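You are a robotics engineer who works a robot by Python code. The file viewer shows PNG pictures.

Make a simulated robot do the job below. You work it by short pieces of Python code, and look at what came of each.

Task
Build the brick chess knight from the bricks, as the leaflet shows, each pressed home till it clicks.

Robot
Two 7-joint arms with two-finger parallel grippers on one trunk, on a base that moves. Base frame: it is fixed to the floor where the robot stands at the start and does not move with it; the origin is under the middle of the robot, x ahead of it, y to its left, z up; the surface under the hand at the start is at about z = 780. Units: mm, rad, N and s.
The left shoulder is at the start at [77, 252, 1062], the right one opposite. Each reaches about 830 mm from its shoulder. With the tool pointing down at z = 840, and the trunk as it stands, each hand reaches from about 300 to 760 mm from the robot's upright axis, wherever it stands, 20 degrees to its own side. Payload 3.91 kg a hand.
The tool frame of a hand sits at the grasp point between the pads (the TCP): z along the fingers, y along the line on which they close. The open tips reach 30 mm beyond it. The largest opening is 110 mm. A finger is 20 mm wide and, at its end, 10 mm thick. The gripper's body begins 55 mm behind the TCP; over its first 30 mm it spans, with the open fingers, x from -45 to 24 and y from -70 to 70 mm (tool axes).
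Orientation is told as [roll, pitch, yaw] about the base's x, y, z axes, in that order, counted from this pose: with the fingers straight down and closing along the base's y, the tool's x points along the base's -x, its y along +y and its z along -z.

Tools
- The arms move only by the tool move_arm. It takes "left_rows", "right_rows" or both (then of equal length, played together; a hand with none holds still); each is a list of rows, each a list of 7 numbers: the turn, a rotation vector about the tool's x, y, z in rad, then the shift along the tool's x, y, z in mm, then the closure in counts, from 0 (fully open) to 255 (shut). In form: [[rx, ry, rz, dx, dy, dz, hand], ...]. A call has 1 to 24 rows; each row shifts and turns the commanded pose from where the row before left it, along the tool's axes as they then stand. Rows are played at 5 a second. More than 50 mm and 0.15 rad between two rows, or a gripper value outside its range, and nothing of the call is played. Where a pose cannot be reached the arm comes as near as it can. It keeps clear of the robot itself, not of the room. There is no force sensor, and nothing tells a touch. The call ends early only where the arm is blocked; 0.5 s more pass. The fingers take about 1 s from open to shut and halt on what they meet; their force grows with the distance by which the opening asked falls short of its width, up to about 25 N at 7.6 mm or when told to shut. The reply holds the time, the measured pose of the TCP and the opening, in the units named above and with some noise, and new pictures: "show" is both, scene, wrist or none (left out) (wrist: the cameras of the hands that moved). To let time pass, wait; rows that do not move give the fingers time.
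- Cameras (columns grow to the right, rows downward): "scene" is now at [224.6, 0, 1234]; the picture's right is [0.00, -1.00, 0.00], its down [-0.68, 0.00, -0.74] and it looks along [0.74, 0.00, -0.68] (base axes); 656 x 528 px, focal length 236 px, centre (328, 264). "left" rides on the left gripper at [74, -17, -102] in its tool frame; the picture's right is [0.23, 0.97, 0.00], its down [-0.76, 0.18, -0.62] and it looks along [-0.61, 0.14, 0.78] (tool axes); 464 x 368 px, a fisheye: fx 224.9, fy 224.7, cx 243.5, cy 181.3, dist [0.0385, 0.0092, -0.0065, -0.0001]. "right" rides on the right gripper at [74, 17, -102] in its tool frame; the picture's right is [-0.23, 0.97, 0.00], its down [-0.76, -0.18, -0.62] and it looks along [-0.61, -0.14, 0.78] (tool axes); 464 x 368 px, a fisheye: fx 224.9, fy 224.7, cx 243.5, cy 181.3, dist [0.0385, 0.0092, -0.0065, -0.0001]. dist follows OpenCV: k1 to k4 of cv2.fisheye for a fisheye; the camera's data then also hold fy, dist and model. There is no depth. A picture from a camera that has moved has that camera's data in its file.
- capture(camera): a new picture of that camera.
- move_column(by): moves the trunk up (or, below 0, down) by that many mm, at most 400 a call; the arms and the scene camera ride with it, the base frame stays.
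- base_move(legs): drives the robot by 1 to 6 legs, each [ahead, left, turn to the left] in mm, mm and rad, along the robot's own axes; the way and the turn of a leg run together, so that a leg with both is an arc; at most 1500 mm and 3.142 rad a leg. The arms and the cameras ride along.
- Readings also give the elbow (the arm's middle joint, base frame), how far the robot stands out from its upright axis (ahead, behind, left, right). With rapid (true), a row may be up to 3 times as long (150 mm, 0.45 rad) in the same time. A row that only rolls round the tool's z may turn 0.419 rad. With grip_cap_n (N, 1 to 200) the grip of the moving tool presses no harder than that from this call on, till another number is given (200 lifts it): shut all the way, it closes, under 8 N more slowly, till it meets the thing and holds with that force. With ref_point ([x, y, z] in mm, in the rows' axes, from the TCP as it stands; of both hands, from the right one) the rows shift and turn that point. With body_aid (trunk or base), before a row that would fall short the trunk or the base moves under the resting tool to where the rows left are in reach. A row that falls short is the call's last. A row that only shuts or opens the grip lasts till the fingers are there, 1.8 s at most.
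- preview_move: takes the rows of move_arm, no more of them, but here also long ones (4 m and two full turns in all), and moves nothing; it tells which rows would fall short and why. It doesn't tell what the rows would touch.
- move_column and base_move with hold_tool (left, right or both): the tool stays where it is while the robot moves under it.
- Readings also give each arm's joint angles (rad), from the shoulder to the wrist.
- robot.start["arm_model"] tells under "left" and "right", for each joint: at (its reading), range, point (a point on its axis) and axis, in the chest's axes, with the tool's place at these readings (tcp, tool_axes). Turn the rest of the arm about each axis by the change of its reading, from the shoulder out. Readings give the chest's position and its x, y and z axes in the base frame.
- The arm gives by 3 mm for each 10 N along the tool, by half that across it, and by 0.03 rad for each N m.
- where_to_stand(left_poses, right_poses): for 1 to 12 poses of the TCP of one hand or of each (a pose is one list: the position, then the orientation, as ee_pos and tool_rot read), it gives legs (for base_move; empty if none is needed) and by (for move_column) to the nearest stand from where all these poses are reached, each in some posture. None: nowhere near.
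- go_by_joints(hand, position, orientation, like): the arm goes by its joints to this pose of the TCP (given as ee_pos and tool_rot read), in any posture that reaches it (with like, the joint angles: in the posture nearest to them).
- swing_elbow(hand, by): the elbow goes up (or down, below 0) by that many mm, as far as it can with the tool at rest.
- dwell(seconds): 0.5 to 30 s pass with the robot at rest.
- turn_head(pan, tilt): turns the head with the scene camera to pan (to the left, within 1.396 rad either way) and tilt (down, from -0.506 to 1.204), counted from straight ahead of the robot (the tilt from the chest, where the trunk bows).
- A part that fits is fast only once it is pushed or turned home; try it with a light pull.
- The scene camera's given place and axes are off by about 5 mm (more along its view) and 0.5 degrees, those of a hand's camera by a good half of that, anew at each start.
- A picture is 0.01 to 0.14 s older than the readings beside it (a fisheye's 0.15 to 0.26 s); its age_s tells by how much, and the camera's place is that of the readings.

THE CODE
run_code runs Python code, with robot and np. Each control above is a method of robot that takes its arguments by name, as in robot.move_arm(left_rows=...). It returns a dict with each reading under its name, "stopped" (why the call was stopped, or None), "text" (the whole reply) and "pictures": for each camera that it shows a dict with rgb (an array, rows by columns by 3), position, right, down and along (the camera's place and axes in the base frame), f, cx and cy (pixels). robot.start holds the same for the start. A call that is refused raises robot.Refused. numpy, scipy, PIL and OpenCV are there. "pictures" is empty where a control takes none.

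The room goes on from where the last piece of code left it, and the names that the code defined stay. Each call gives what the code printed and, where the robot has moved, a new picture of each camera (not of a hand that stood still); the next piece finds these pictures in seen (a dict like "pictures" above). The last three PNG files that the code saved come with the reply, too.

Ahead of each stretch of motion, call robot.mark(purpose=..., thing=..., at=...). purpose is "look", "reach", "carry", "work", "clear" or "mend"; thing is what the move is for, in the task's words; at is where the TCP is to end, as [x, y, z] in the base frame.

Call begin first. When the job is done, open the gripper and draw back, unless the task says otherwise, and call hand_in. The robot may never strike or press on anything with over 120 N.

Request:
begin()

```text
The code runs in /workdir/runs/start0.
t: 0.0
left_ee_pos: [428.6, 193.6, 1022.0]
left_tool_rot: [0.002, 0.0, 0.001]
left_gripper_width: 109.8
left_joint angles: [2.131, 0.737, -1.073, 2.037, -1.335, 2.011, -1.789]
left_elbow: [341.1, 455.5, 1076.4]
right_ee_pos: [351.6, -102.8, 1106.9]
right_tool_rot: [-0.001, -0.002, -0.001]
right_gripper_width: 110.0
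right_joint angles: [2.379, 0.454, -1.044, 2.028, -1.049, 2.011, -1.388]
right_elbow: [373.4, -371.8, 1150.0]
trunk travel left (down, up): [-325.0, 189.0]
robot x, y, heading: [0.3, 0.2, 0.0]
stands out: [474.0, 311.0, 531.0, 447.0]
chest position: [58.8, -0.1, 1072.6]
chest axes: [[0.8457, 0.0, -0.5337], [0.0, 1.0, 0.0], [0.5337, 0.0, 0.8457]]
head pan, tilt: [0.0, 0.742]
at 0 s; pictures: scene, right, left
```

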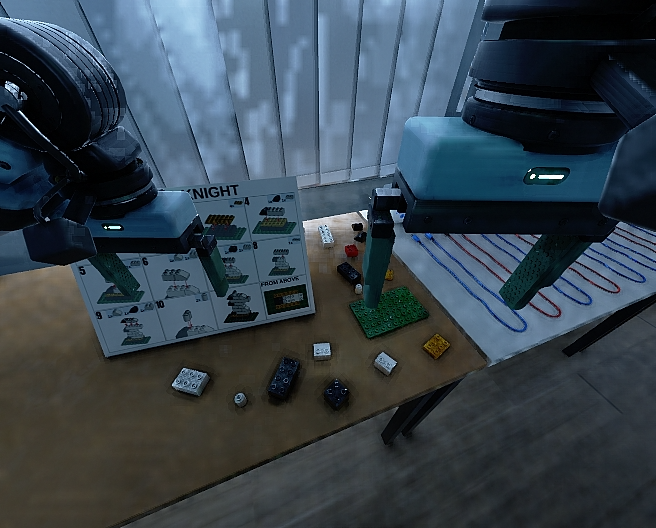

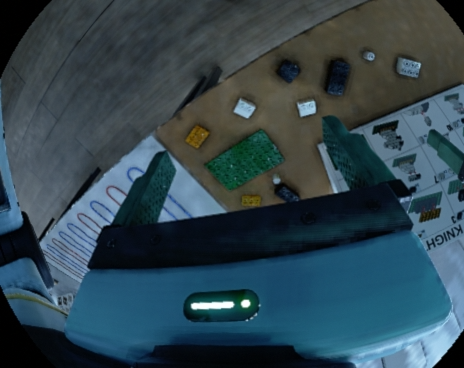

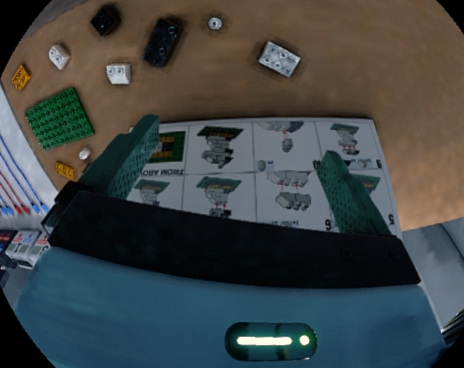

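```python
import numpy as np, cv2, os
from PIL import Image
print(robot.start.keys())
for k,v in robot.start.items():
    if k not in ('pictures','text'): print(k, v)
P=robot.start['pictures']
for k,p in P.items():
    print(k,{a:b for a,b in p.items() if a!='rgb'})
def up(rgb, box=None, s=3, name='a.png', gamma=1.0):
    im=rgb
    if box is not None:
        x0,y0,x1,y1=box; im=im[y0:y1,x0:x1]
    im=cv2.resize(im,None,fx=s,fy=s,interpolation=cv2.INTER_CUBIC)
    if gamma!=1: im=(255*(im/255.)**gamma).astype(np.uint8)
    Image.fromarray(im).save(name)
up(P['scene']['rgb'],(60,160,330,370),5,'a.png',0.7)
up(P['scene']['rgb'],(150,200,480,430),4,'b.png',0.7)
print(os.getcwd())
```

```text
dict_keys(['stopped', 'text', 't', 'left_ee_pos', 'left_tool_rot', 'left_gripper_width', 'left_joint angles', 'left_elbow', 'right_ee_pos', 'right_tool_rot', 'right_gripper_width', 'right_joint angles', 'right_elbow', 'trunk travel left (down, up)', 'robot x, y, heading', 'stands out', 'chest position', 'chest axes', 'head pan, tilt', 'pictures', 'arm_model'])
stopped None
t 0.0
left_ee_pos [428.6, 193.6, 1022.0]
left_tool_rot [0.002, 0.0, 0.001]
left_gripper_width 109.8
left_joint angles [2.131, 0.737, -1.073, 2.037, -1.335, 2.011, -1.789]
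left_elbow [341.1, 455.5, 1076.4]
right_ee_pos [351.6, -102.8, 1106.9]
right_tool_rot [-0.001, -0.002, -0.001]
right_gripper_width 110.0
right_joint angles [2.379, 0.454, -1.044, 2.028, -1.049, 2.011, -1.388]
right_elbow [373.4, -371.8, 1150.0]
trunk travel left (down, up) [-325.0, 189.0]
robot x, y, heading [0.3, 0.2, 0.0]
stands out [474.0, 311.0, 531.0, 447.0]
chest position [58.8, -0.1, 1072.6]
chest axes [[0.8457, 0.0, -0.5337], [0.0, 1.0, 0.0], [0.5337, 0.0, 0.8457]]
head pan, tilt [0.0, 0.742]
arm_model {'left': {'at': [2.13087, 0.73688, -1.07373, 2.03697, -1.335, 2.00992, -1.78896], 'range': [[-1.15192, 2.96706], [-0.40143, 2.56563], [-2.56563, 2.56563], [0.03491, 2.51327], [-2.86234, 2.86234], [-2.00713, 2.00713], [-3.00197, 3.00197]], 'point': [[20.0, 182.0, 0.0], [20.0, 252.0, 0.0], [82.6, 319.1, 39.3], [236.2, 456.1, 152.5], [250.4, 378.5, 218.3], [237.6, 193.9, 315.4], [266.9, 193.9, 268.8]], 'axis': [[0.0, -1.0, 0.0], [-0.5312, 0.0, 0.8472], [-0.6274, -0.672, -0.3934], [0.7384, -0.3532, -0.5745], [0.0613, 0.8835, -0.4644], [0.8255, 0.2167, 0.5212], [-0.5339, 0.0002, 0.8455]], 'slides': [False, False, False, False, False, False, False], 'tcp': [339.0, 193.9, 154.7], 'tool_axes': [[-0.8455, -0.0003, -0.5339], [-0.0001, 1.0, -0.0004], [0.5339, -0.0002, -0.8455]]}, 'right': {'at': [2.37958, 0.45361, -1.04301, 2.0272, -1.04842, 2.00992, -1.38789], 'range': [[-1.15192, 2.96706], [-0.40143, 2.56563], [-2.56563, 2.56563], [0.03491, 2.51327], [-2.86234, 2.86234], [-2.00713, 2.00713], [-3.00197, 3.00197]], 'point': [[20.0, -182.0, 0.0], [20.0, -252.0, 0.0], [82.0, -295.8, 64.9], [223.4, -374.6, 235.1], [202.8, -288.6, 287.5], [126.4, -102.6, 344.1], [155.8, -102.6, 297.6]], 'axis': [[0.0, -1.0, 0.0], [0.7234, 0.0, -0.6904], [0.6206, -0.4383, 0.6503], [-0.7774, -0.4526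, 0.4368], [-0.3659, 0.8902, 0.2713], [-0.8313, -0.1815, -0.5254], [0.5343, -0.0004, -0.8453]], 'slides': [False, False, False, False, False, False, False], 'tcp': [227.9, -102.7, 183.5], 'tool_axes': [[-0.8453, 0.0003, -0.5343], [0.0005, 1.0, -0.0002], [0.5343, -0.0004, -0.8453]]}}
scene {'position': array([ 224.6,    0. , 1234. ]), 'right': array([ 0., -1.,  0.]), 'down': array([-0.6758,  0.    , -0.7371]), 'along': array([ 0.7371,  0.    , -0.6758]), 'f': 235.9, 'cx': 328.0, 'cy': 264.0, 'age_s': 0.094}
right {'position': array([ 278.2,  -86.3, 1208.3]), 'right': array([0.2291, 0.9734, 0.0011]), 'down': array([ 0.7614, -0.18  ,  0.6229]), 'along': array([ 0.6065, -0.1419, -0.7823]), 'f': 224.9, 'cx': 243.5, 'cy': 181.3, 'fy': 224.7, 'dist': array([ 0.0385,  0.0092, -0.0065, -0.0001]), 'model': 'fisheye', 'age_s': 0.202}
left {'position': array([ 356. ,  177.6, 1125.6]), 'right': array([-0.2276,  0.9738, -0.0023]), 'down': array([0.7607, 0.1793, 0.6238]), 'along': array([ 0.6079,  0.1402, -0.7816]), 'f': 224.9, 'cx': 243.5, 'cy': 181.3, 'fy': 224.7, 'dist': array([ 0.0385,  0.0092, -0.0065, -0.0001]), 'model': 'fisheye', 'age_s': 0.177}
/workdir/runs/start0
at 0 s; pictures: a.png, b.png
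```

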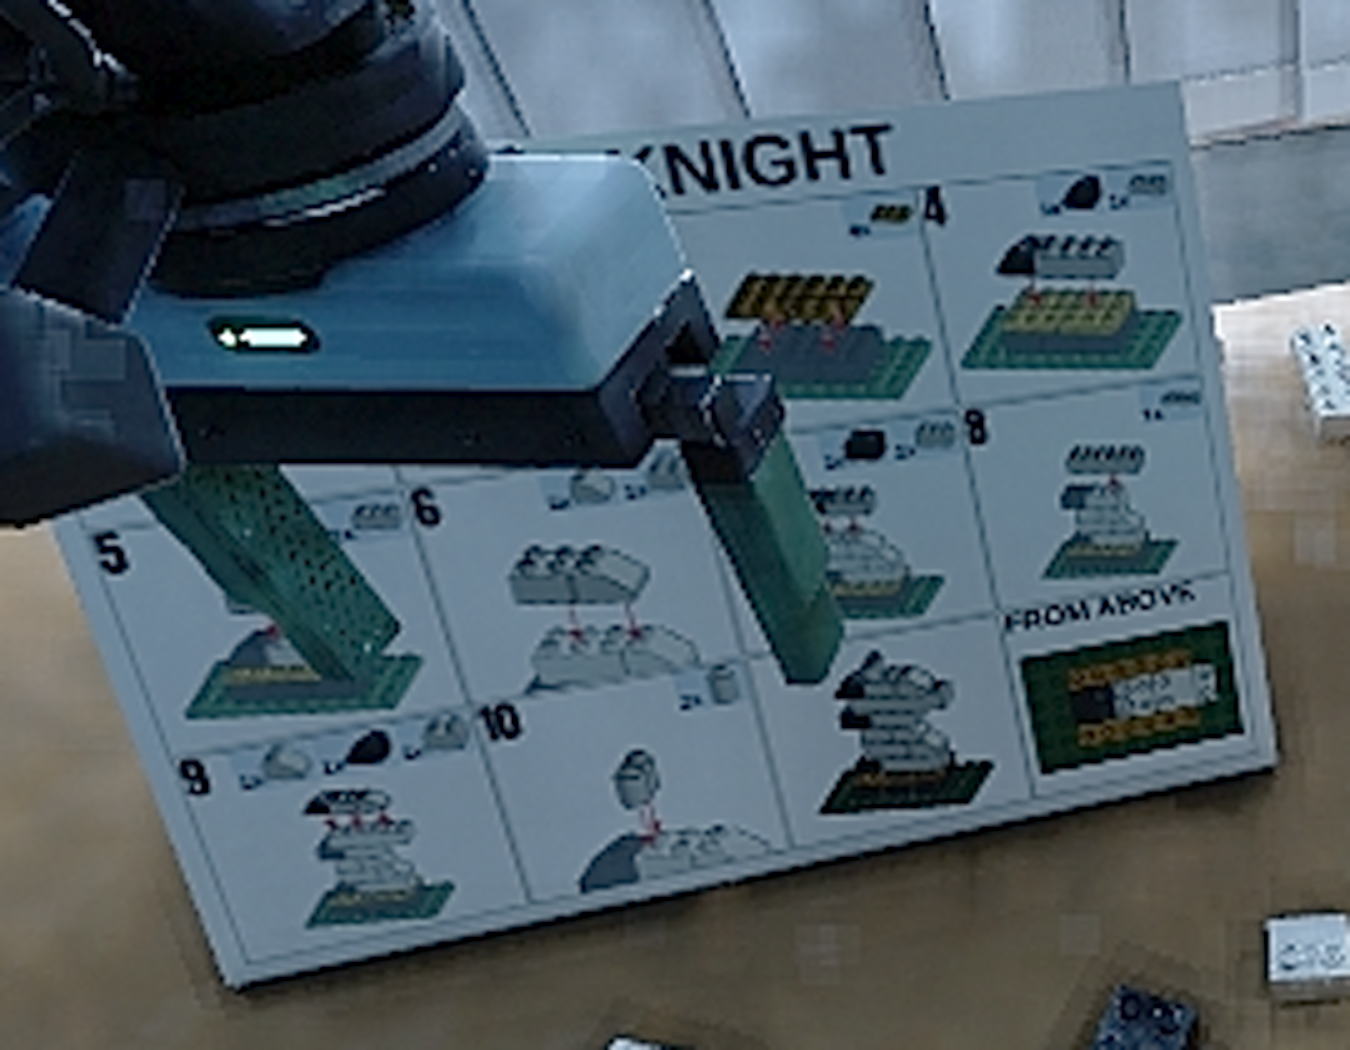

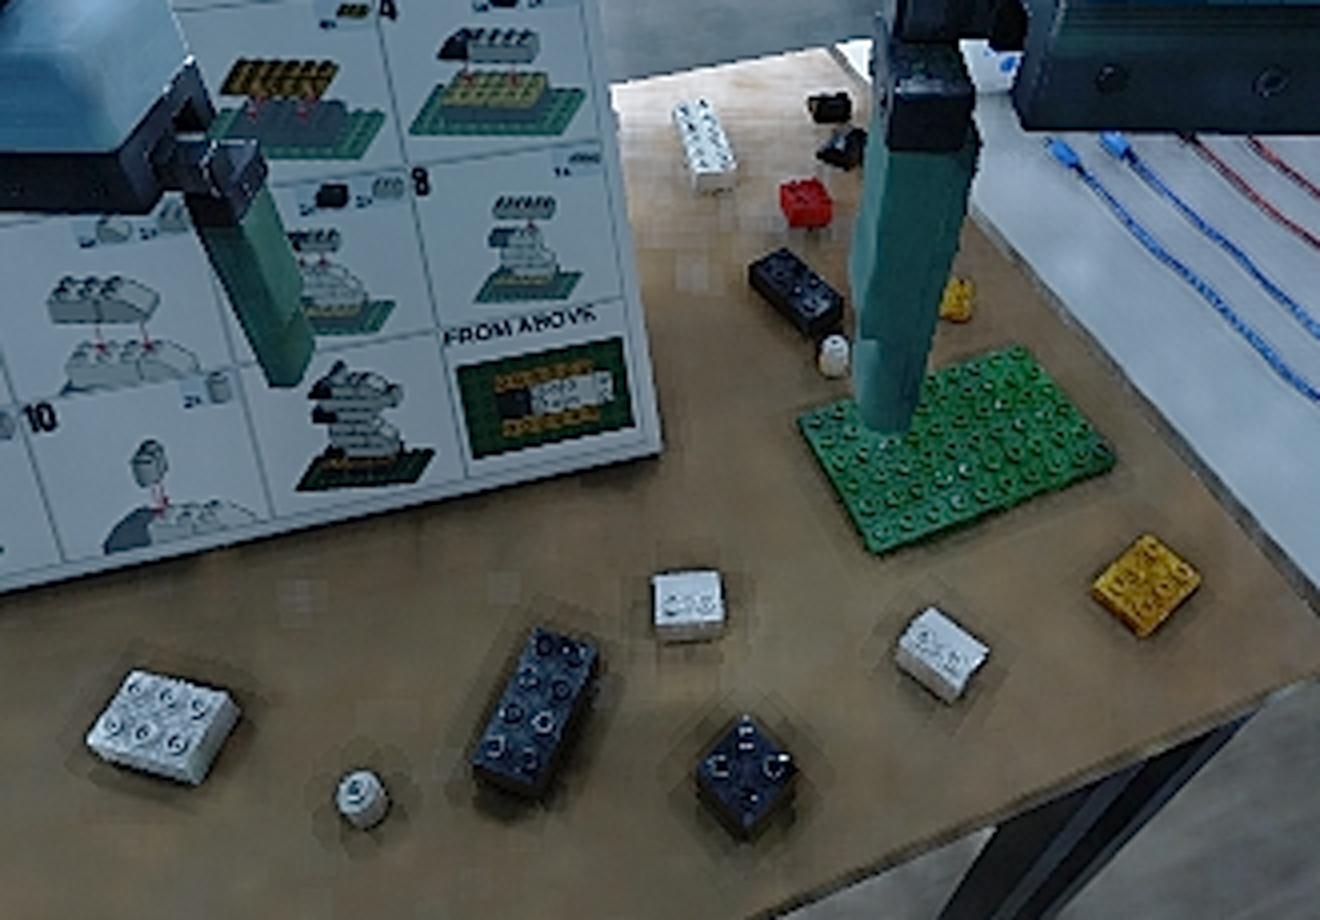

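```python
from scipy.spatial.transform import Rotation as Rot
def ray(p,u,v):
    if p.get('model')=='fisheye':
        K=np.array([[p['f'],0,p['cx']],[0,p['fy'],p['cy']],[0,0,1]])
        xd=(u-p['cx'])/p['f']; yd=(v-p['cy'])/p['fy']
        td=np.hypot(xd,yd); k=p['dist']; t=td
        for i in range(20):
            f=t*(1+k[0]*t**2+k[1]*t**4+k[2]*t**6+k[3]*t**8)-td
            df=1+3*k[0]*t**2+5*k[1]*t**4+7*k[2]*t**6+9*k[3]*t**8
            t-=f/df
        s=np.sin(t)/max(td,1e-9)
        d=np.array([xd*s,yd*s,np.cos(t)])
    else:
        d=np.array([(u-p['cx'])/p['f'],(v-p['cy'])/p['f'],1.]); d/=np.linalg.norm(d)
    return d[0]*np.array(p['right'])+d[1]*np.array(p['down'])+d[2]*np.array(p['along'])
def onz(p,u,v,z):
    d=ray(p,u,v); o=np.array(p['position']); return o+d*(z-o[2])/d[2]
def proj(p,X):
    X=np.asarray(X,float); D=X-np.array(p['position'])
    x=D@np.array(p['right']); y=D@np.array(p['down']); z=D@np.array(p['along'])
    if p.get('model')=='fisheye':
        r=np.hypot(x,y); t=np.arctan2(r,z); k=p['dist']
        td=t*(1+k[0]*t**2+k[1]*t**4+k[2]*t**6+k[3]*t**8)
        s=td/np.maximum(r,1e-9)
        return np.stack([p['cx']+p['f']*x*s,p['cy']+p['fy']*y*s],-1)
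    return np.stack([p['cx']+p['f']*x/z,p['cy']+p['f']*y/z],-1)
def tri(obs):
    A=np.zeros((3,3));b=np.zeros(3)
    for p,u,v in obs:
        d=ray(p,u,v);M=np.eye(3)-np.outer(d,d);A+=M;b+=M@np.array(p['position'])
    X=np.linalg.solve(A,b)
    return X,[np.round(proj(p,X)-[u,v],1) for p,u,v in obs]
def ortho(p,x0,x1,y0,y1,z,s=2):
    # top view: up = +x, left=+y
    xs=np.arange(x1,x0,-1/s); ys=np.arange(y1,y0,-1/s)
    Y,X=np.meshgrid(ys,xs)
    uv=proj(p,np.stack([X,Y,np.full_like(X,z)],-1)).astype(np.float32)
    return cv2.remap(p['rgb'],uv[...,0],uv[...,1],cv2.INTER_CUBIC)
def save(im,name,gamma=1):
    if gamma!=1: im=(255*(np.clip(im,0,255)/255.)**gamma)
    Image.fromarray(np.clip(im,0,255).astype(np.uint8)).save(name)
S=P['scene']
for n,(u,v) in dict(LBL=(107,357),LBR=(315,313),g1=(349.5,305.5),g2=(406,287),g3=(428.5,316),g4=(369,338),tc=(488,365),tf=(358,211),te=(120,527)).items():
    print(n,onz(S,u,v,780).round(0))
print(tri([(S,107,357),(P['left'],373,119)]))
print(tri([(S,369,338),(P['left'],74,87),(P['right'],262,128)]))
print(tri([(S,240,397),(P['left'],215,22),(P['right'],369,55)]))
save(ortho(S,250,950,-400,450,790,1.5),'a.png',0.7)
save(ortho(P['right'],250,950,-400,450,790,1.5),'b.png',0.7)
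```

```text
LBL [446. 440. 780.]
LBR [551.  30. 780.]
g1 [573. -51. 780.]
g2 [ 632. -201.  780.]
g3 [ 543. -231.  780.]
g4 [487. -87. 780.]
tc [ 430. -311.  780.]
tf [1016. -113.  780.]
te [220. 267. 780.]
(array([424.25172874, 399.62772268, 822.84833182]), [array([-0.8,  0.3]), array([-0.7,  0.2])])
(array([479.00142841, -89.86269605, 791.79696017]), [array([2.6, 0.7]), array([ 0.9, -0.9]), array([2.2, 1.2])])
(array([359.66115119, 139.39487289, 803.35459237]), [array([3.8, 3.6]), array([-0.1,  2. ]), array([3.8, 0.9])])
at 0 s; pictures: a.png, b.png
```

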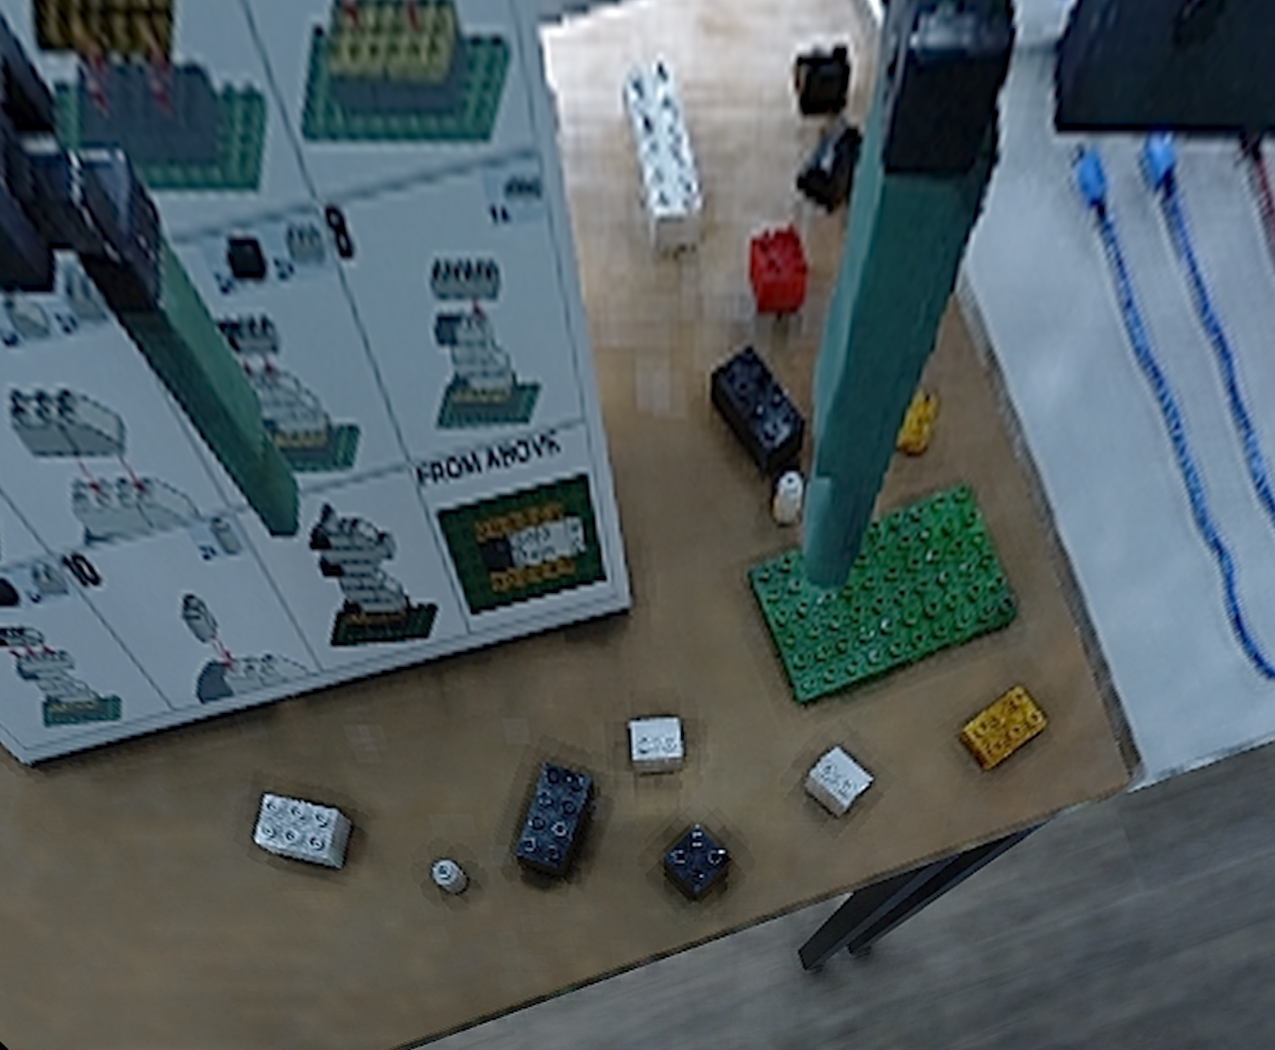

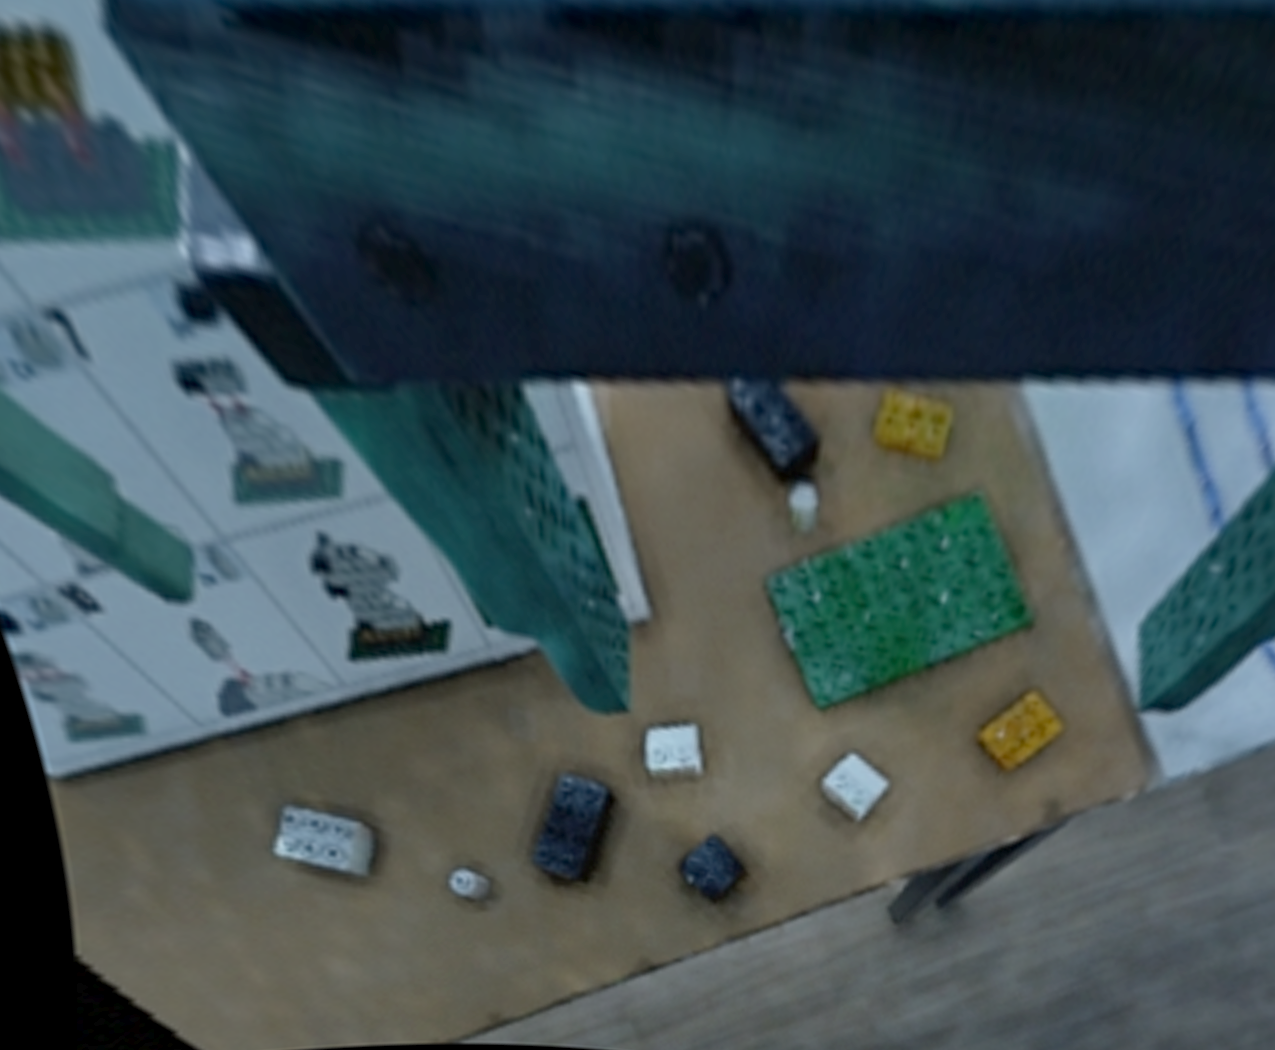

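```python
from scipy.optimize import least_squares
def avgcap(cam,n=6):
    ims=[];pos=[]
    for i in range(n):
        r=robot.capture(camera=cam); p=r['pictures'][cam]; ims.append(p['rgb'].astype(np.float32)); pos.append(p)
    q=dict(p); q['rgb']=np.mean(ims,0)
    for k in ('position','right','down','along'): q[k]=np.mean([np.array(x[k]) for x in pos],0)
    q['sd']=np.std(ims,0).mean(); q['reading']={k:v for k,v in r.items() if k not in('pictures','text')}
    return q
S0=avgcap('scene',8); L0=avgcap('left',8); R0=avgcap('right',8)
print(S0['sd'],L0['sd'],R0['sd'],S0['reading'])
BL=onz(S0,106,357.5,783);BR=onz(S0,315.5,313,783)
ex=(BR-BL);W=np.linalg.norm(ex);ex/=W
nh=np.array([-ex[1],ex[0],0])
def res(x):
    ey=nh*np.cos(x[0])+np.array([0,0,1])*np.sin(x[0])
    return proj(S0,BR+ey*x[1])-[296.5,176.5]
r=least_squares(res,[1,297]);print(W,r.x,r.fun,BL,BR,ex,nh)
ey=nh*np.cos(r.x[0])+np.array([0,0,1])*np.sin(r.x[0]);H=r.x[1]
def leaf(p,s=3,a0=-5,a1=None,b0=-5,b1=None):
    a1=W+5 if a1 is None else a1; b1=H+5 if b1 is None else b1
    A,B=np.meshgrid(np.arange(a0,a1,1/s),np.arange(b1,b0,-1/s))
    uv=proj(p,BL+A[...,None]*ex+B[...,None]*ey).astype(np.float32)
    return cv2.remap(p['rgb'],uv[...,0],uv[...,1],cv2.INTER_LANCZOS4)
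save(leaf(S0)*1.5,'a.png');save(leaf(L0)*1.7,'b.png');save(leaf(R0)*1.5,'c.png')
print(onz(S0,385,443,0),onz(S0,407,434,0),onz(S0,565,354,0))
```

```text
0.6806092 3.1748838 2.5480318 {'stopped': None, 'taken': ''}
423.14840838377415 [  1.13350361 297.07372733] [ 0.00000000e+00 -1.13686838e-13] [443.23556445 438.47757426 783.        ] [549.27277233  28.83054808 783.        ] [ 0.25059106 -0.96809303  0.        ] [0.96809303 0.25059106 0.        ]
[ 448.704264   -241.41092878    0.        ] [ 480.285679   -342.38264124    0.        ] [  842.58267321 -1295.4363705      0.        ]
at 0 s; pictures: a.png, b.png, c.png
```

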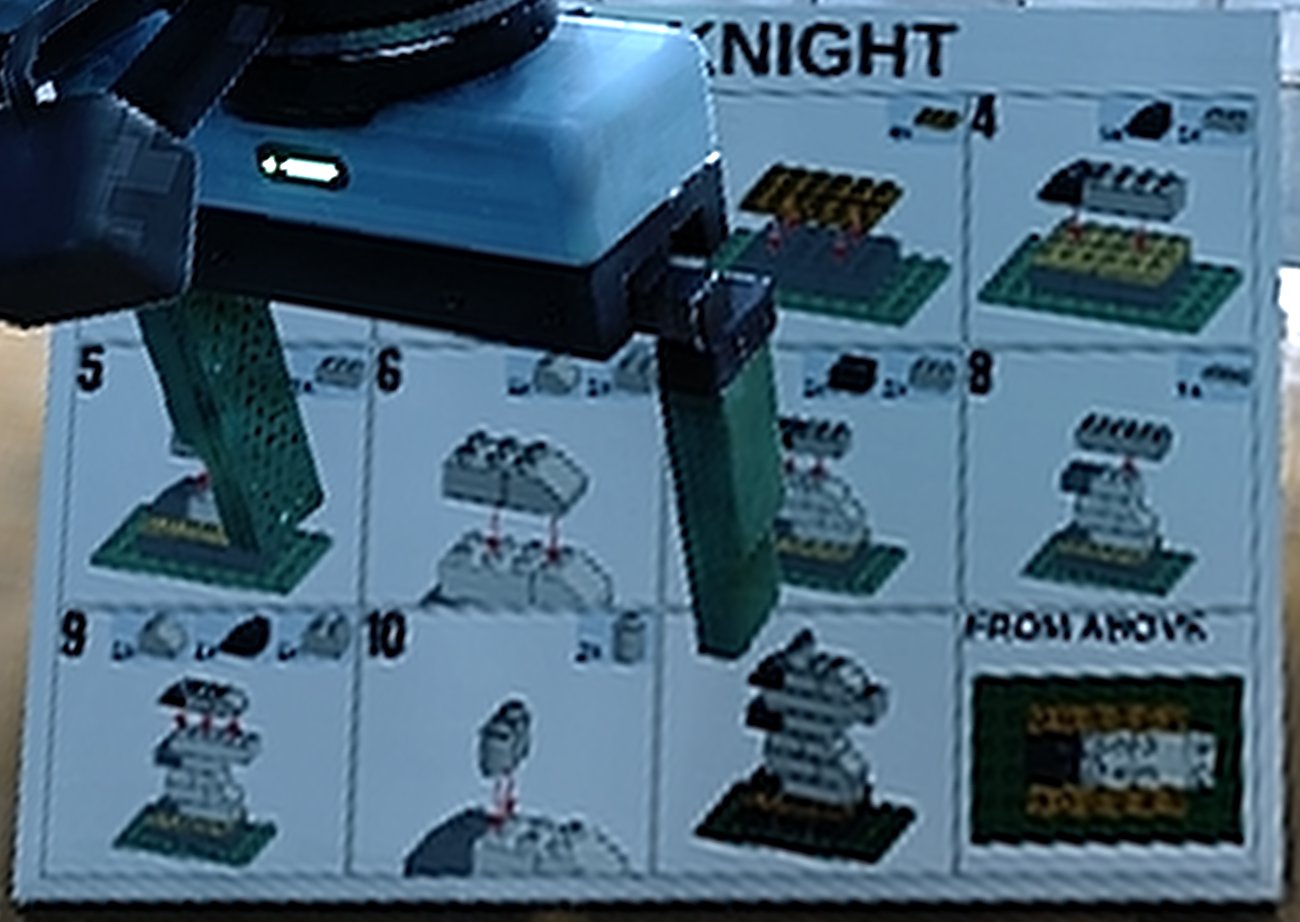

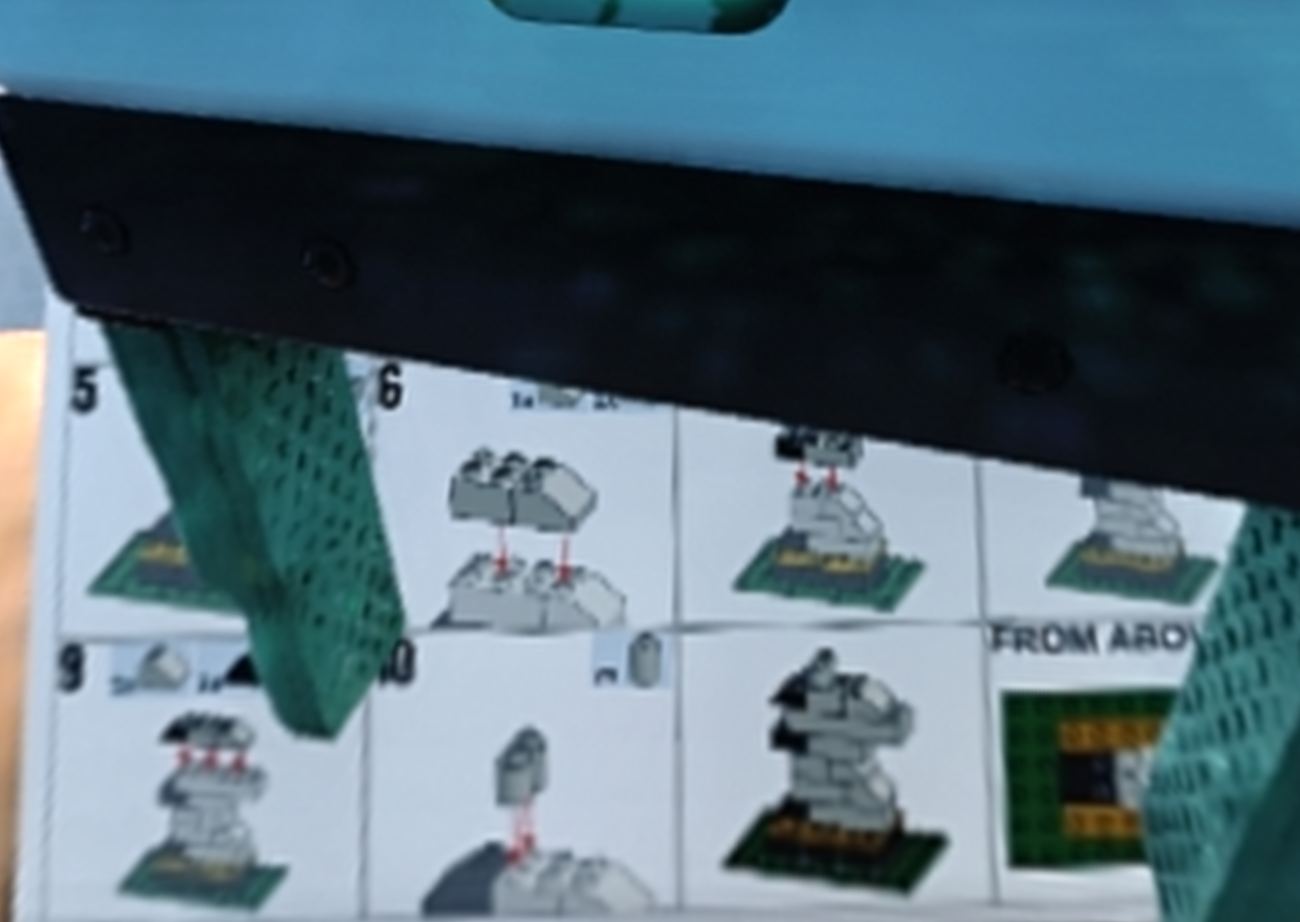

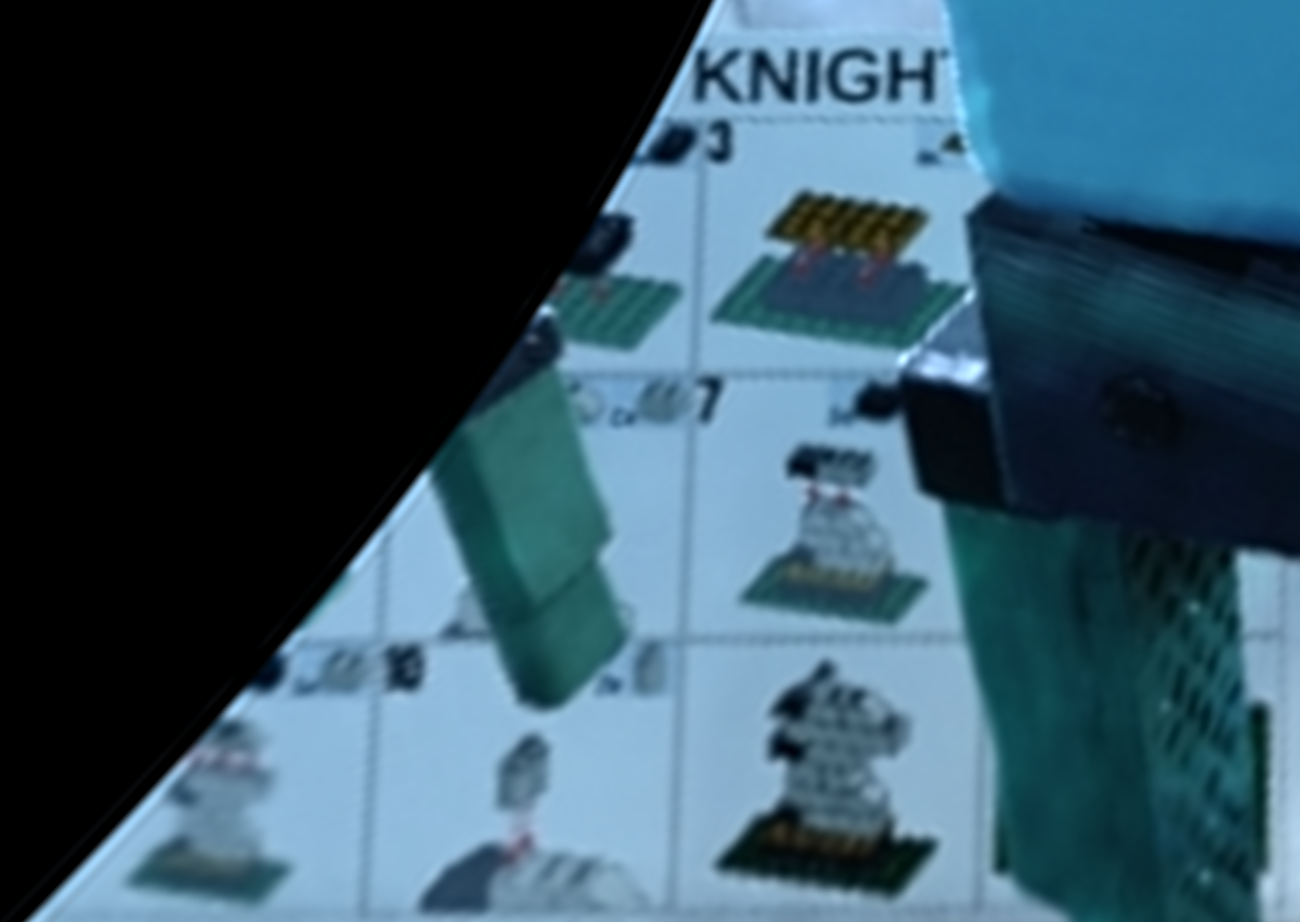

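```python
robot.mark(purpose="look",thing="bricks on the table",at=[428,194,1022])
r=robot.turn_head(pan=0.7,tilt=0.8)
print(r['text'])
```

```text
t: 1.1
left_ee_pos: [428.6, 193.5, 1022.0]
left_tool_rot: [0.002, 0.0, 0.001]
left_gripper_width: 109.8
left_joint angles: [2.131, 0.737, -1.073, 2.037, -1.335, 2.011, -1.789]
left_elbow: [341.1, 455.5, 1076.4]
right_ee_pos: [351.6, -102.8, 1106.9]
right_tool_rot: [-0.001, -0.002, -0.001]
right_gripper_width: 110.0
right_joint angles: [2.379, 0.454, -1.044, 2.028, -1.049, 2.011, -1.388]
right_elbow: [373.4, -371.8, 1150.0]
trunk travel left (down, up): [-325.0, 189.0]
robot x, y, heading: [0.3, 0.2, 0.0]
stands out: [474.0, 311.0, 531.0, 447.0]
chest position: [58.8, -0.1, 1072.6]
chest axes: [[0.8457, 0.0, -0.5337], [0.0, 1.0, 0.0], [0.5337, 0.0, 0.8457]]
head pan, tilt: [0.175, 0.756]
cut short: leg 1
at 1 s; pictures: scene
```

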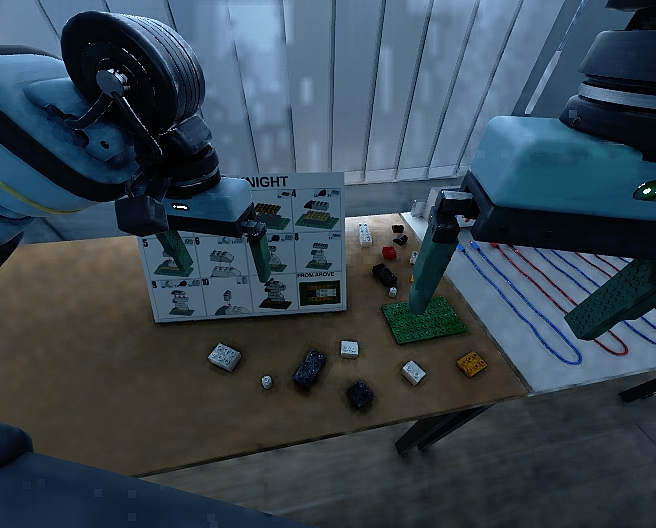

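```python
R0m=np.diag([-1.,1,-1])
def rpy2R(r): return Rot.from_euler('xyz',r).as_matrix()@R0m
def R2rpy(R): return Rot.from_matrix(R@R0m).as_euler('xyz')
def RD(yaw_deg,pitch_deg=0,roll_deg=0): return rpy2R(np.radians([roll_deg,pitch_deg,yaw_deg]))
last=r
CMD={h:[np.array(r[h+'_ee_pos'],float),rpy2R(r[h+'_tool_rot']),0.] for h in('left','right')}
def meas(h,r=None):
    r=r or last
    return np.array(r[h+'_ee_pos'],float),rpy2R(r[h+'_tool_rot'])
def seg_n(p0,Ra,p1,Rb,v,w):
    rv=Rot.from_matrix(Ra.T@Rb).as_rotvec()
    return max(np.linalg.norm(p1-p0)/v,np.linalg.norm(rv)/w)
def path(h,wps,v=42,w=0.135,n=None):
    """wps: list of (p,R,grip); evenly timed rows through the waypoints"""
    p,R,g=CMD[h]; out=[]
    for wp in wps:
        p1,R1,g1=wp[:3]; p1=np.array(p1,float); R1=R if R1 is None else R1; g1=g if g1 is None else g1
        vv=wp[3] if len(wp)>3 else v
        k=max(1,int(np.ceil(seg_n(p,R,p1,R1,vv,w)-1e-6)))
        if n is not None and len(wps)==1: k=max(k,n)
        rv=Rot.from_matrix(R.T@R1).as_rotvec()
        for i in range(1,k+1):
            s=i/k
            out.append((p+(p1-p)*s,R@Rot.from_rotvec(rv*s).as_matrix(),g+(g1-g)*s))
        p,R,g=p1,R1,g1
    return out
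def torows(h,poses):
    p,R,g=CMD[h]; rows=[]
    for p1,R1,g1 in poses:
        rows.append([*Rot.from_matrix(R.T@R1).as_rotvec(),*(R.T@(p1-p)),float(round(g1))]); p,R=p1,R1
    return [[float(x) for x in row] for row in rows]
def play(L=None,R=None,show='none',quiet=False,**kw):
    global last
    d={k:list(v) for k,v in (('left',L),('right',R)) if v}
    n=max(len(v) for v in d.values())
    for v in d.values():
        while len(v)<n: v.append(v[-1])
    for i in range(0,n,24):
        a={h+'_rows':torows(h,v[i:i+24]) for h,v in d.items()}
        last=robot.move_arm(**a,show=show,**kw)
        for h,v in d.items(): CMD[h]=list(v[i:i+24][-1])
        bad=last['stopped'] or 'short' in last['text']
        if bad: print('!!!',last['text']); break
    if not quiet:
        for h in d:
            p,Rm=meas(h)
            print(h,'t',last['t'],'pos',p,'err',(p-CMD[h][0]).round(1),'rpy',np.degrees(last[h+'_tool_rot']).round(1),'rerr',np.degrees(Rot.from_matrix(Rm@CMD[h][1].T).as_rotvec()).round(2),'w',last[h+'_gripper_width'],'q',last[h+'_joint angles'])
    return last
def prev(L=None,R=None):
    a={h+'_rows':torows(h,v) for h,v in (('left',L),('right',R)) if v}
    print(robot.preview_move(**a)['text'])
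nout=np.cross(ex,ey); 
if nout[0]>0: nout=-nout
def readpose(a,b,d,off=14):
    cam=BL+a*ex+b*ey+d*nout
    Rr=RD(14.5,-(90-25-off))
    return cam-Rr@np.array([74,-17,-102.]),Rr
pL,RL=readpose(120,215,180)
print(pL,RL[:,2],nout)
Lp=path('left',[(pL,RL,0)]); Rp=path('right',[([490,-270,970],RD(20),0)],n=len(Lp))
prev(L=Lp);prev(R=Rp)
```

```text
[ 521.16582095  352.22676419 1047.31486806] [ 0.75239203  0.19458181 -0.62932039] [-0.87699692 -0.22701081  0.42348848]
every row is in reach
every row is in reach
at 1 s; pictures: scene
```

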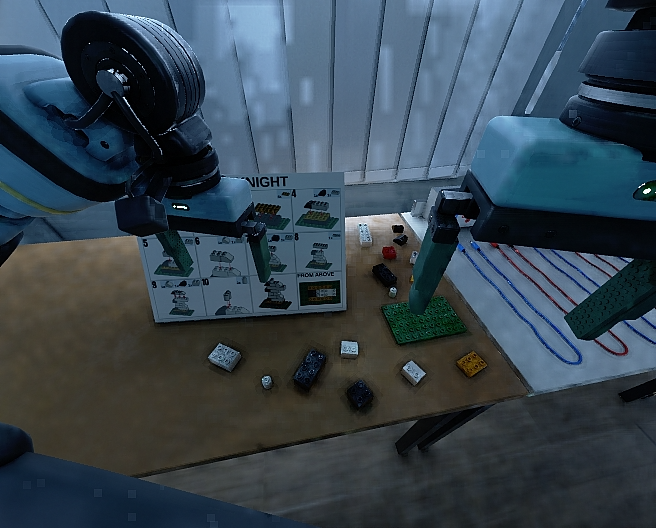

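```python
robot.mark(purpose="look",thing="leaflet",at=[float(x) for x in pL])
play(L=Lp,R=Rp)
LA=avgcap('left',12); S1=avgcap('scene',6); R1=avgcap('right',8)
save(leaf(LA,5,0,270,90,297)*1.3,'a.png')
save(ortho(S1,330,1080,-350,350,790,1.5),'b.png',0.75)
```

```text
left t 3.1 pos [ 521.1  353.8 1048.9] err [-0.1  1.6  1.6] rpy [ -0.1 -51.1  14.3] rerr [-0.06 -0.07 -0.27] w 109.8 q [2.213, 1.253, -1.281, 2.271, -2.162, 1.536, -1.937]
right t 3.1 pos [ 489.1 -266.7  970.4] err [-0.9  3.3  0.4] rpy [ 0.1  0.2 20.2] rerr [0.03 0.25 0.23] w 110.0 q [2.258, 0.927, -1.433, 1.883, -1.421, 1.773, -2.517]
at 3 s; pictures: scene, right, left, a.png, b.png
```

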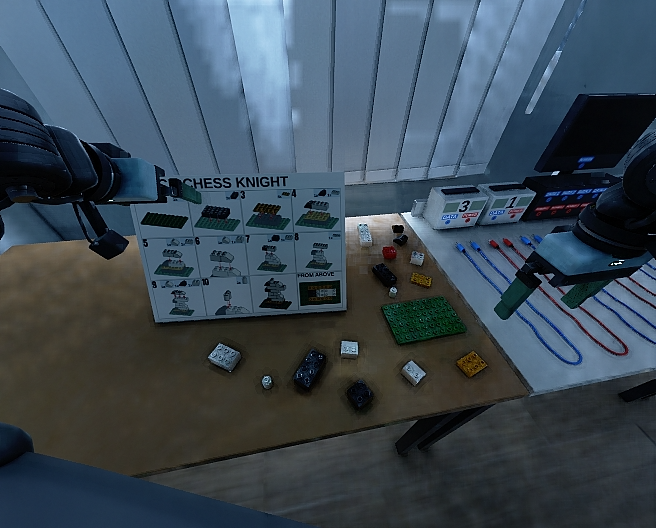

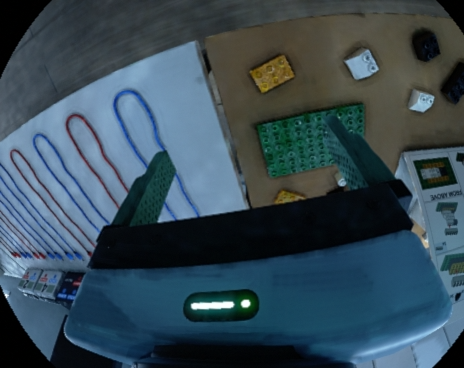

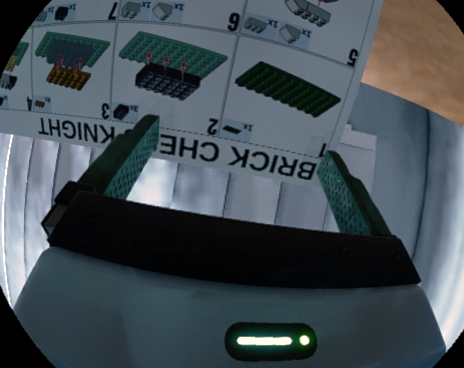

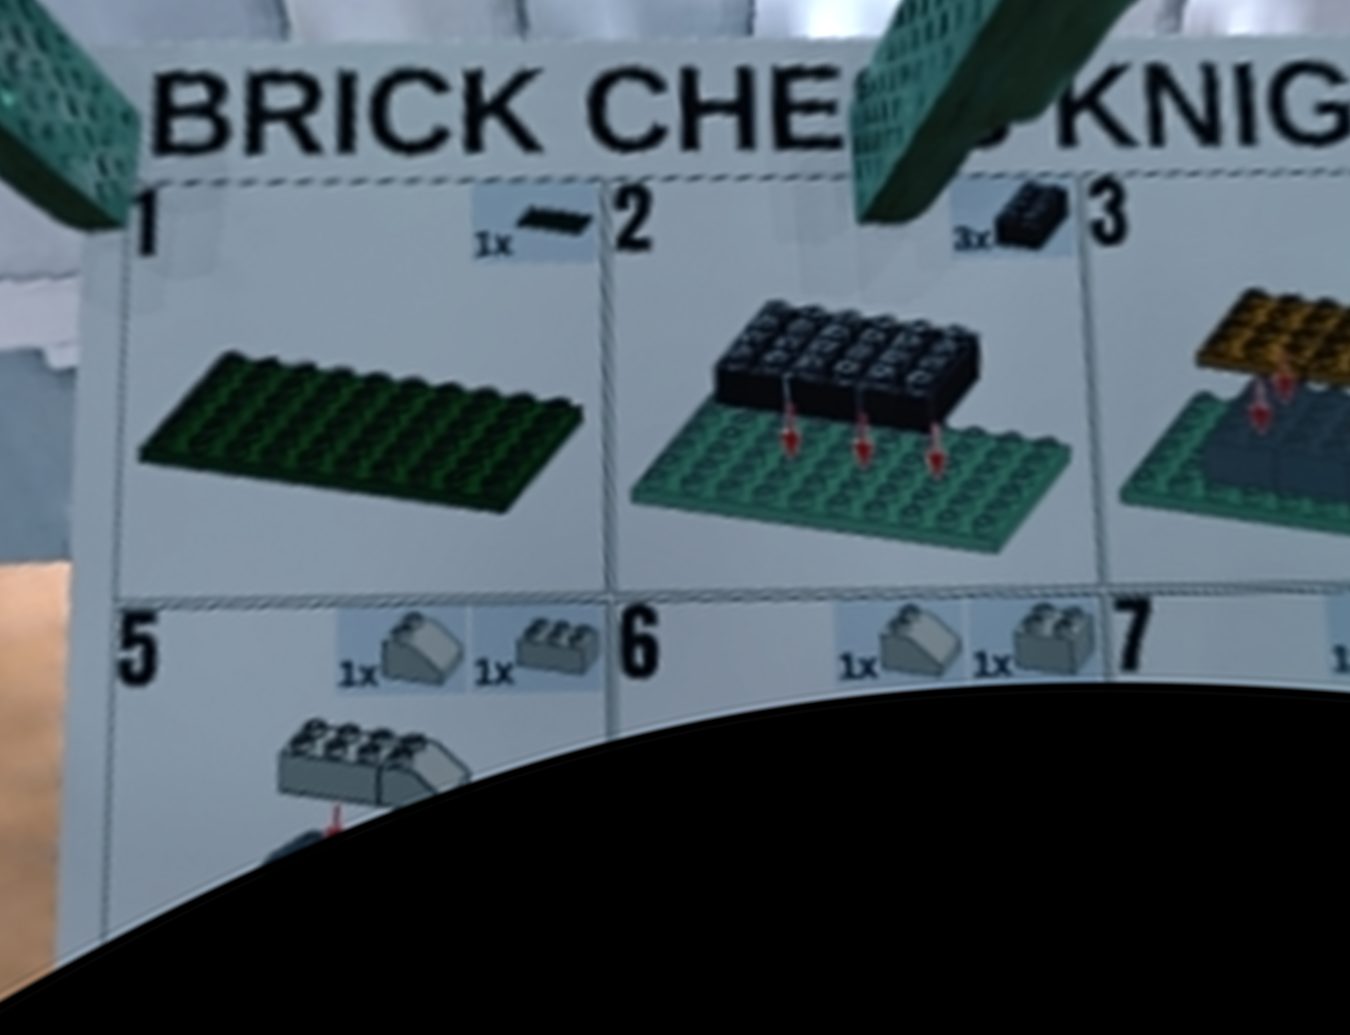

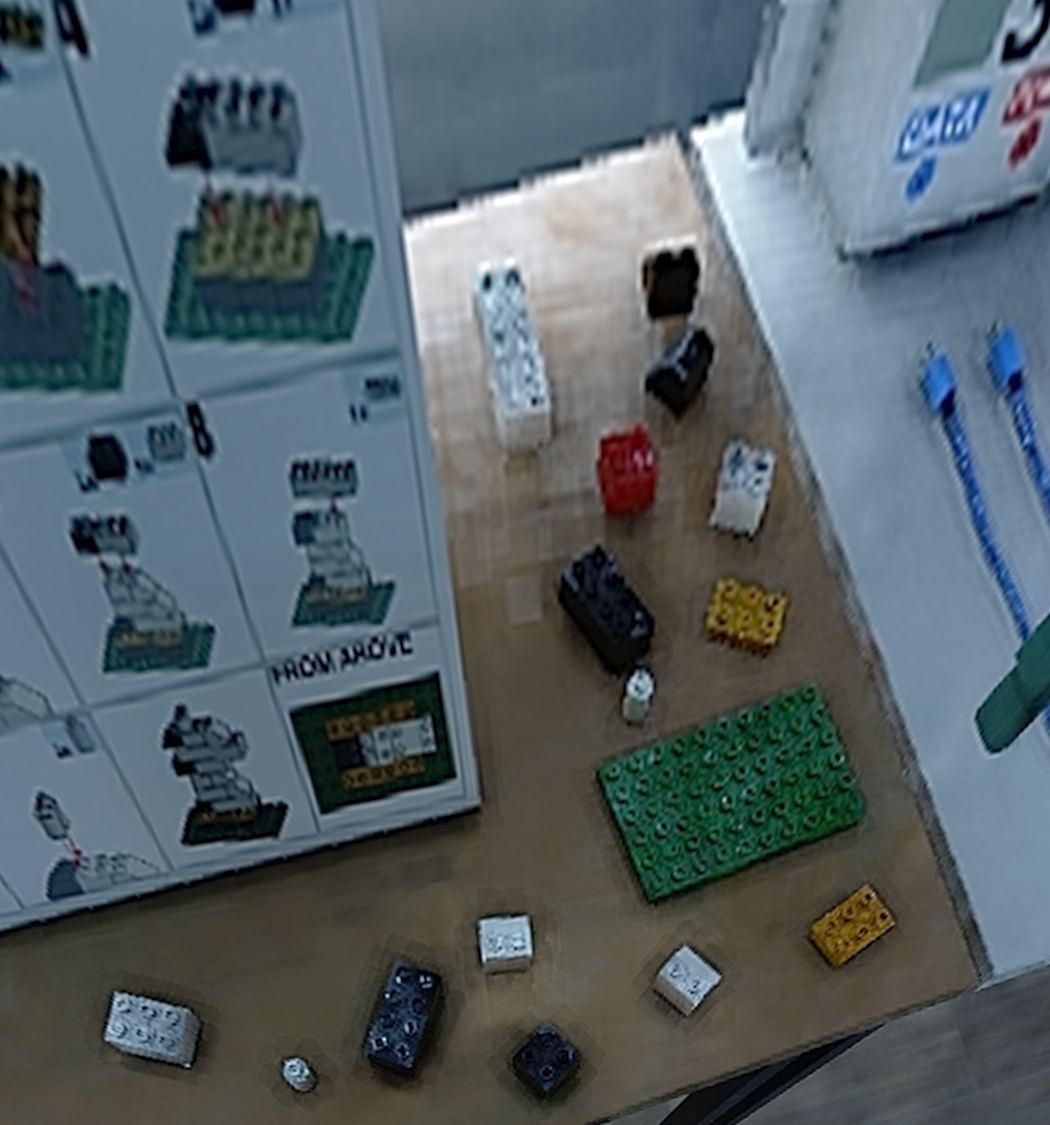

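```python
pL,RL=readpose(135,65,180)
robot.mark(purpose="look",thing="leaflet",at=[float(x) for x in pL])
play(L=path('left',[(pL,RL,0)]))
LB=avgcap('left',14)
save(leaf(LB,6,5,235,0,185)*1.4,'a.png')
pL,RL=readpose(335,65,180)
prev(L=path('left',[(pL,RL,0)]));print(pL)
```

```text
!!! t: 4.3
left_ee_pos: [472.6, 326.7, 933.4]
left_tool_rot: [-0.002, -0.891, 0.25]
left_gripper_width: 109.8
left_joint angles: [1.953, 1.307, -1.412, 2.513, -2.498, 1.499, -1.667]
left_elbow: [189.6, 566.4, 1046.2]
left hand out of reach, approached as far as the arm can: row 4 (row 4: joint 4 at its end (1 is at the shoulder); short by 25.0 mm and 0.0 rad)
right_ee_pos: [489.1, -266.8, 970.4]
right_tool_rot: [0.002, 0.002, 0.351]
right_gripper_width: 110.0
right_joint angles: [2.258, 0.927, -1.433, 1.885, -1.422, 1.773, -2.515]
right_elbow: [298.4, -500.8, 1090.7]
left joints allow a turn about the tool's z of: [1.396, -5.411]
trunk travel left (down, up): [-325.0, 189.0]
robot x, y, heading: [0.3, 0.2, 0.0]
stands out: [542.0, 311.0, 629.0, 571.0]
chest position: [58.9, -0.2, 1072.6]
chest axes: [[0.8457, 0.0, -0.5337], [0.0, 1.0, 0.0001], [0.5337, -0.0001, 0.8457]]
head pan, tilt: [0.175, 0.756]
left t 4.3 pos [472.6 326.7 933.4] err [ 9.2  4.9 22. ] rpy [ -0.1 -51.1  14.3] rerr [-0.06 -0.07 -0.27] w 109.8 q [1.953, 1.307, -1.412, 2.513, -2.498, 1.499, -1.667]
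every row is in reach
[513.54646103 128.16839787 911.42964503]
at 4 s; pictures: scene, left, a.png
```

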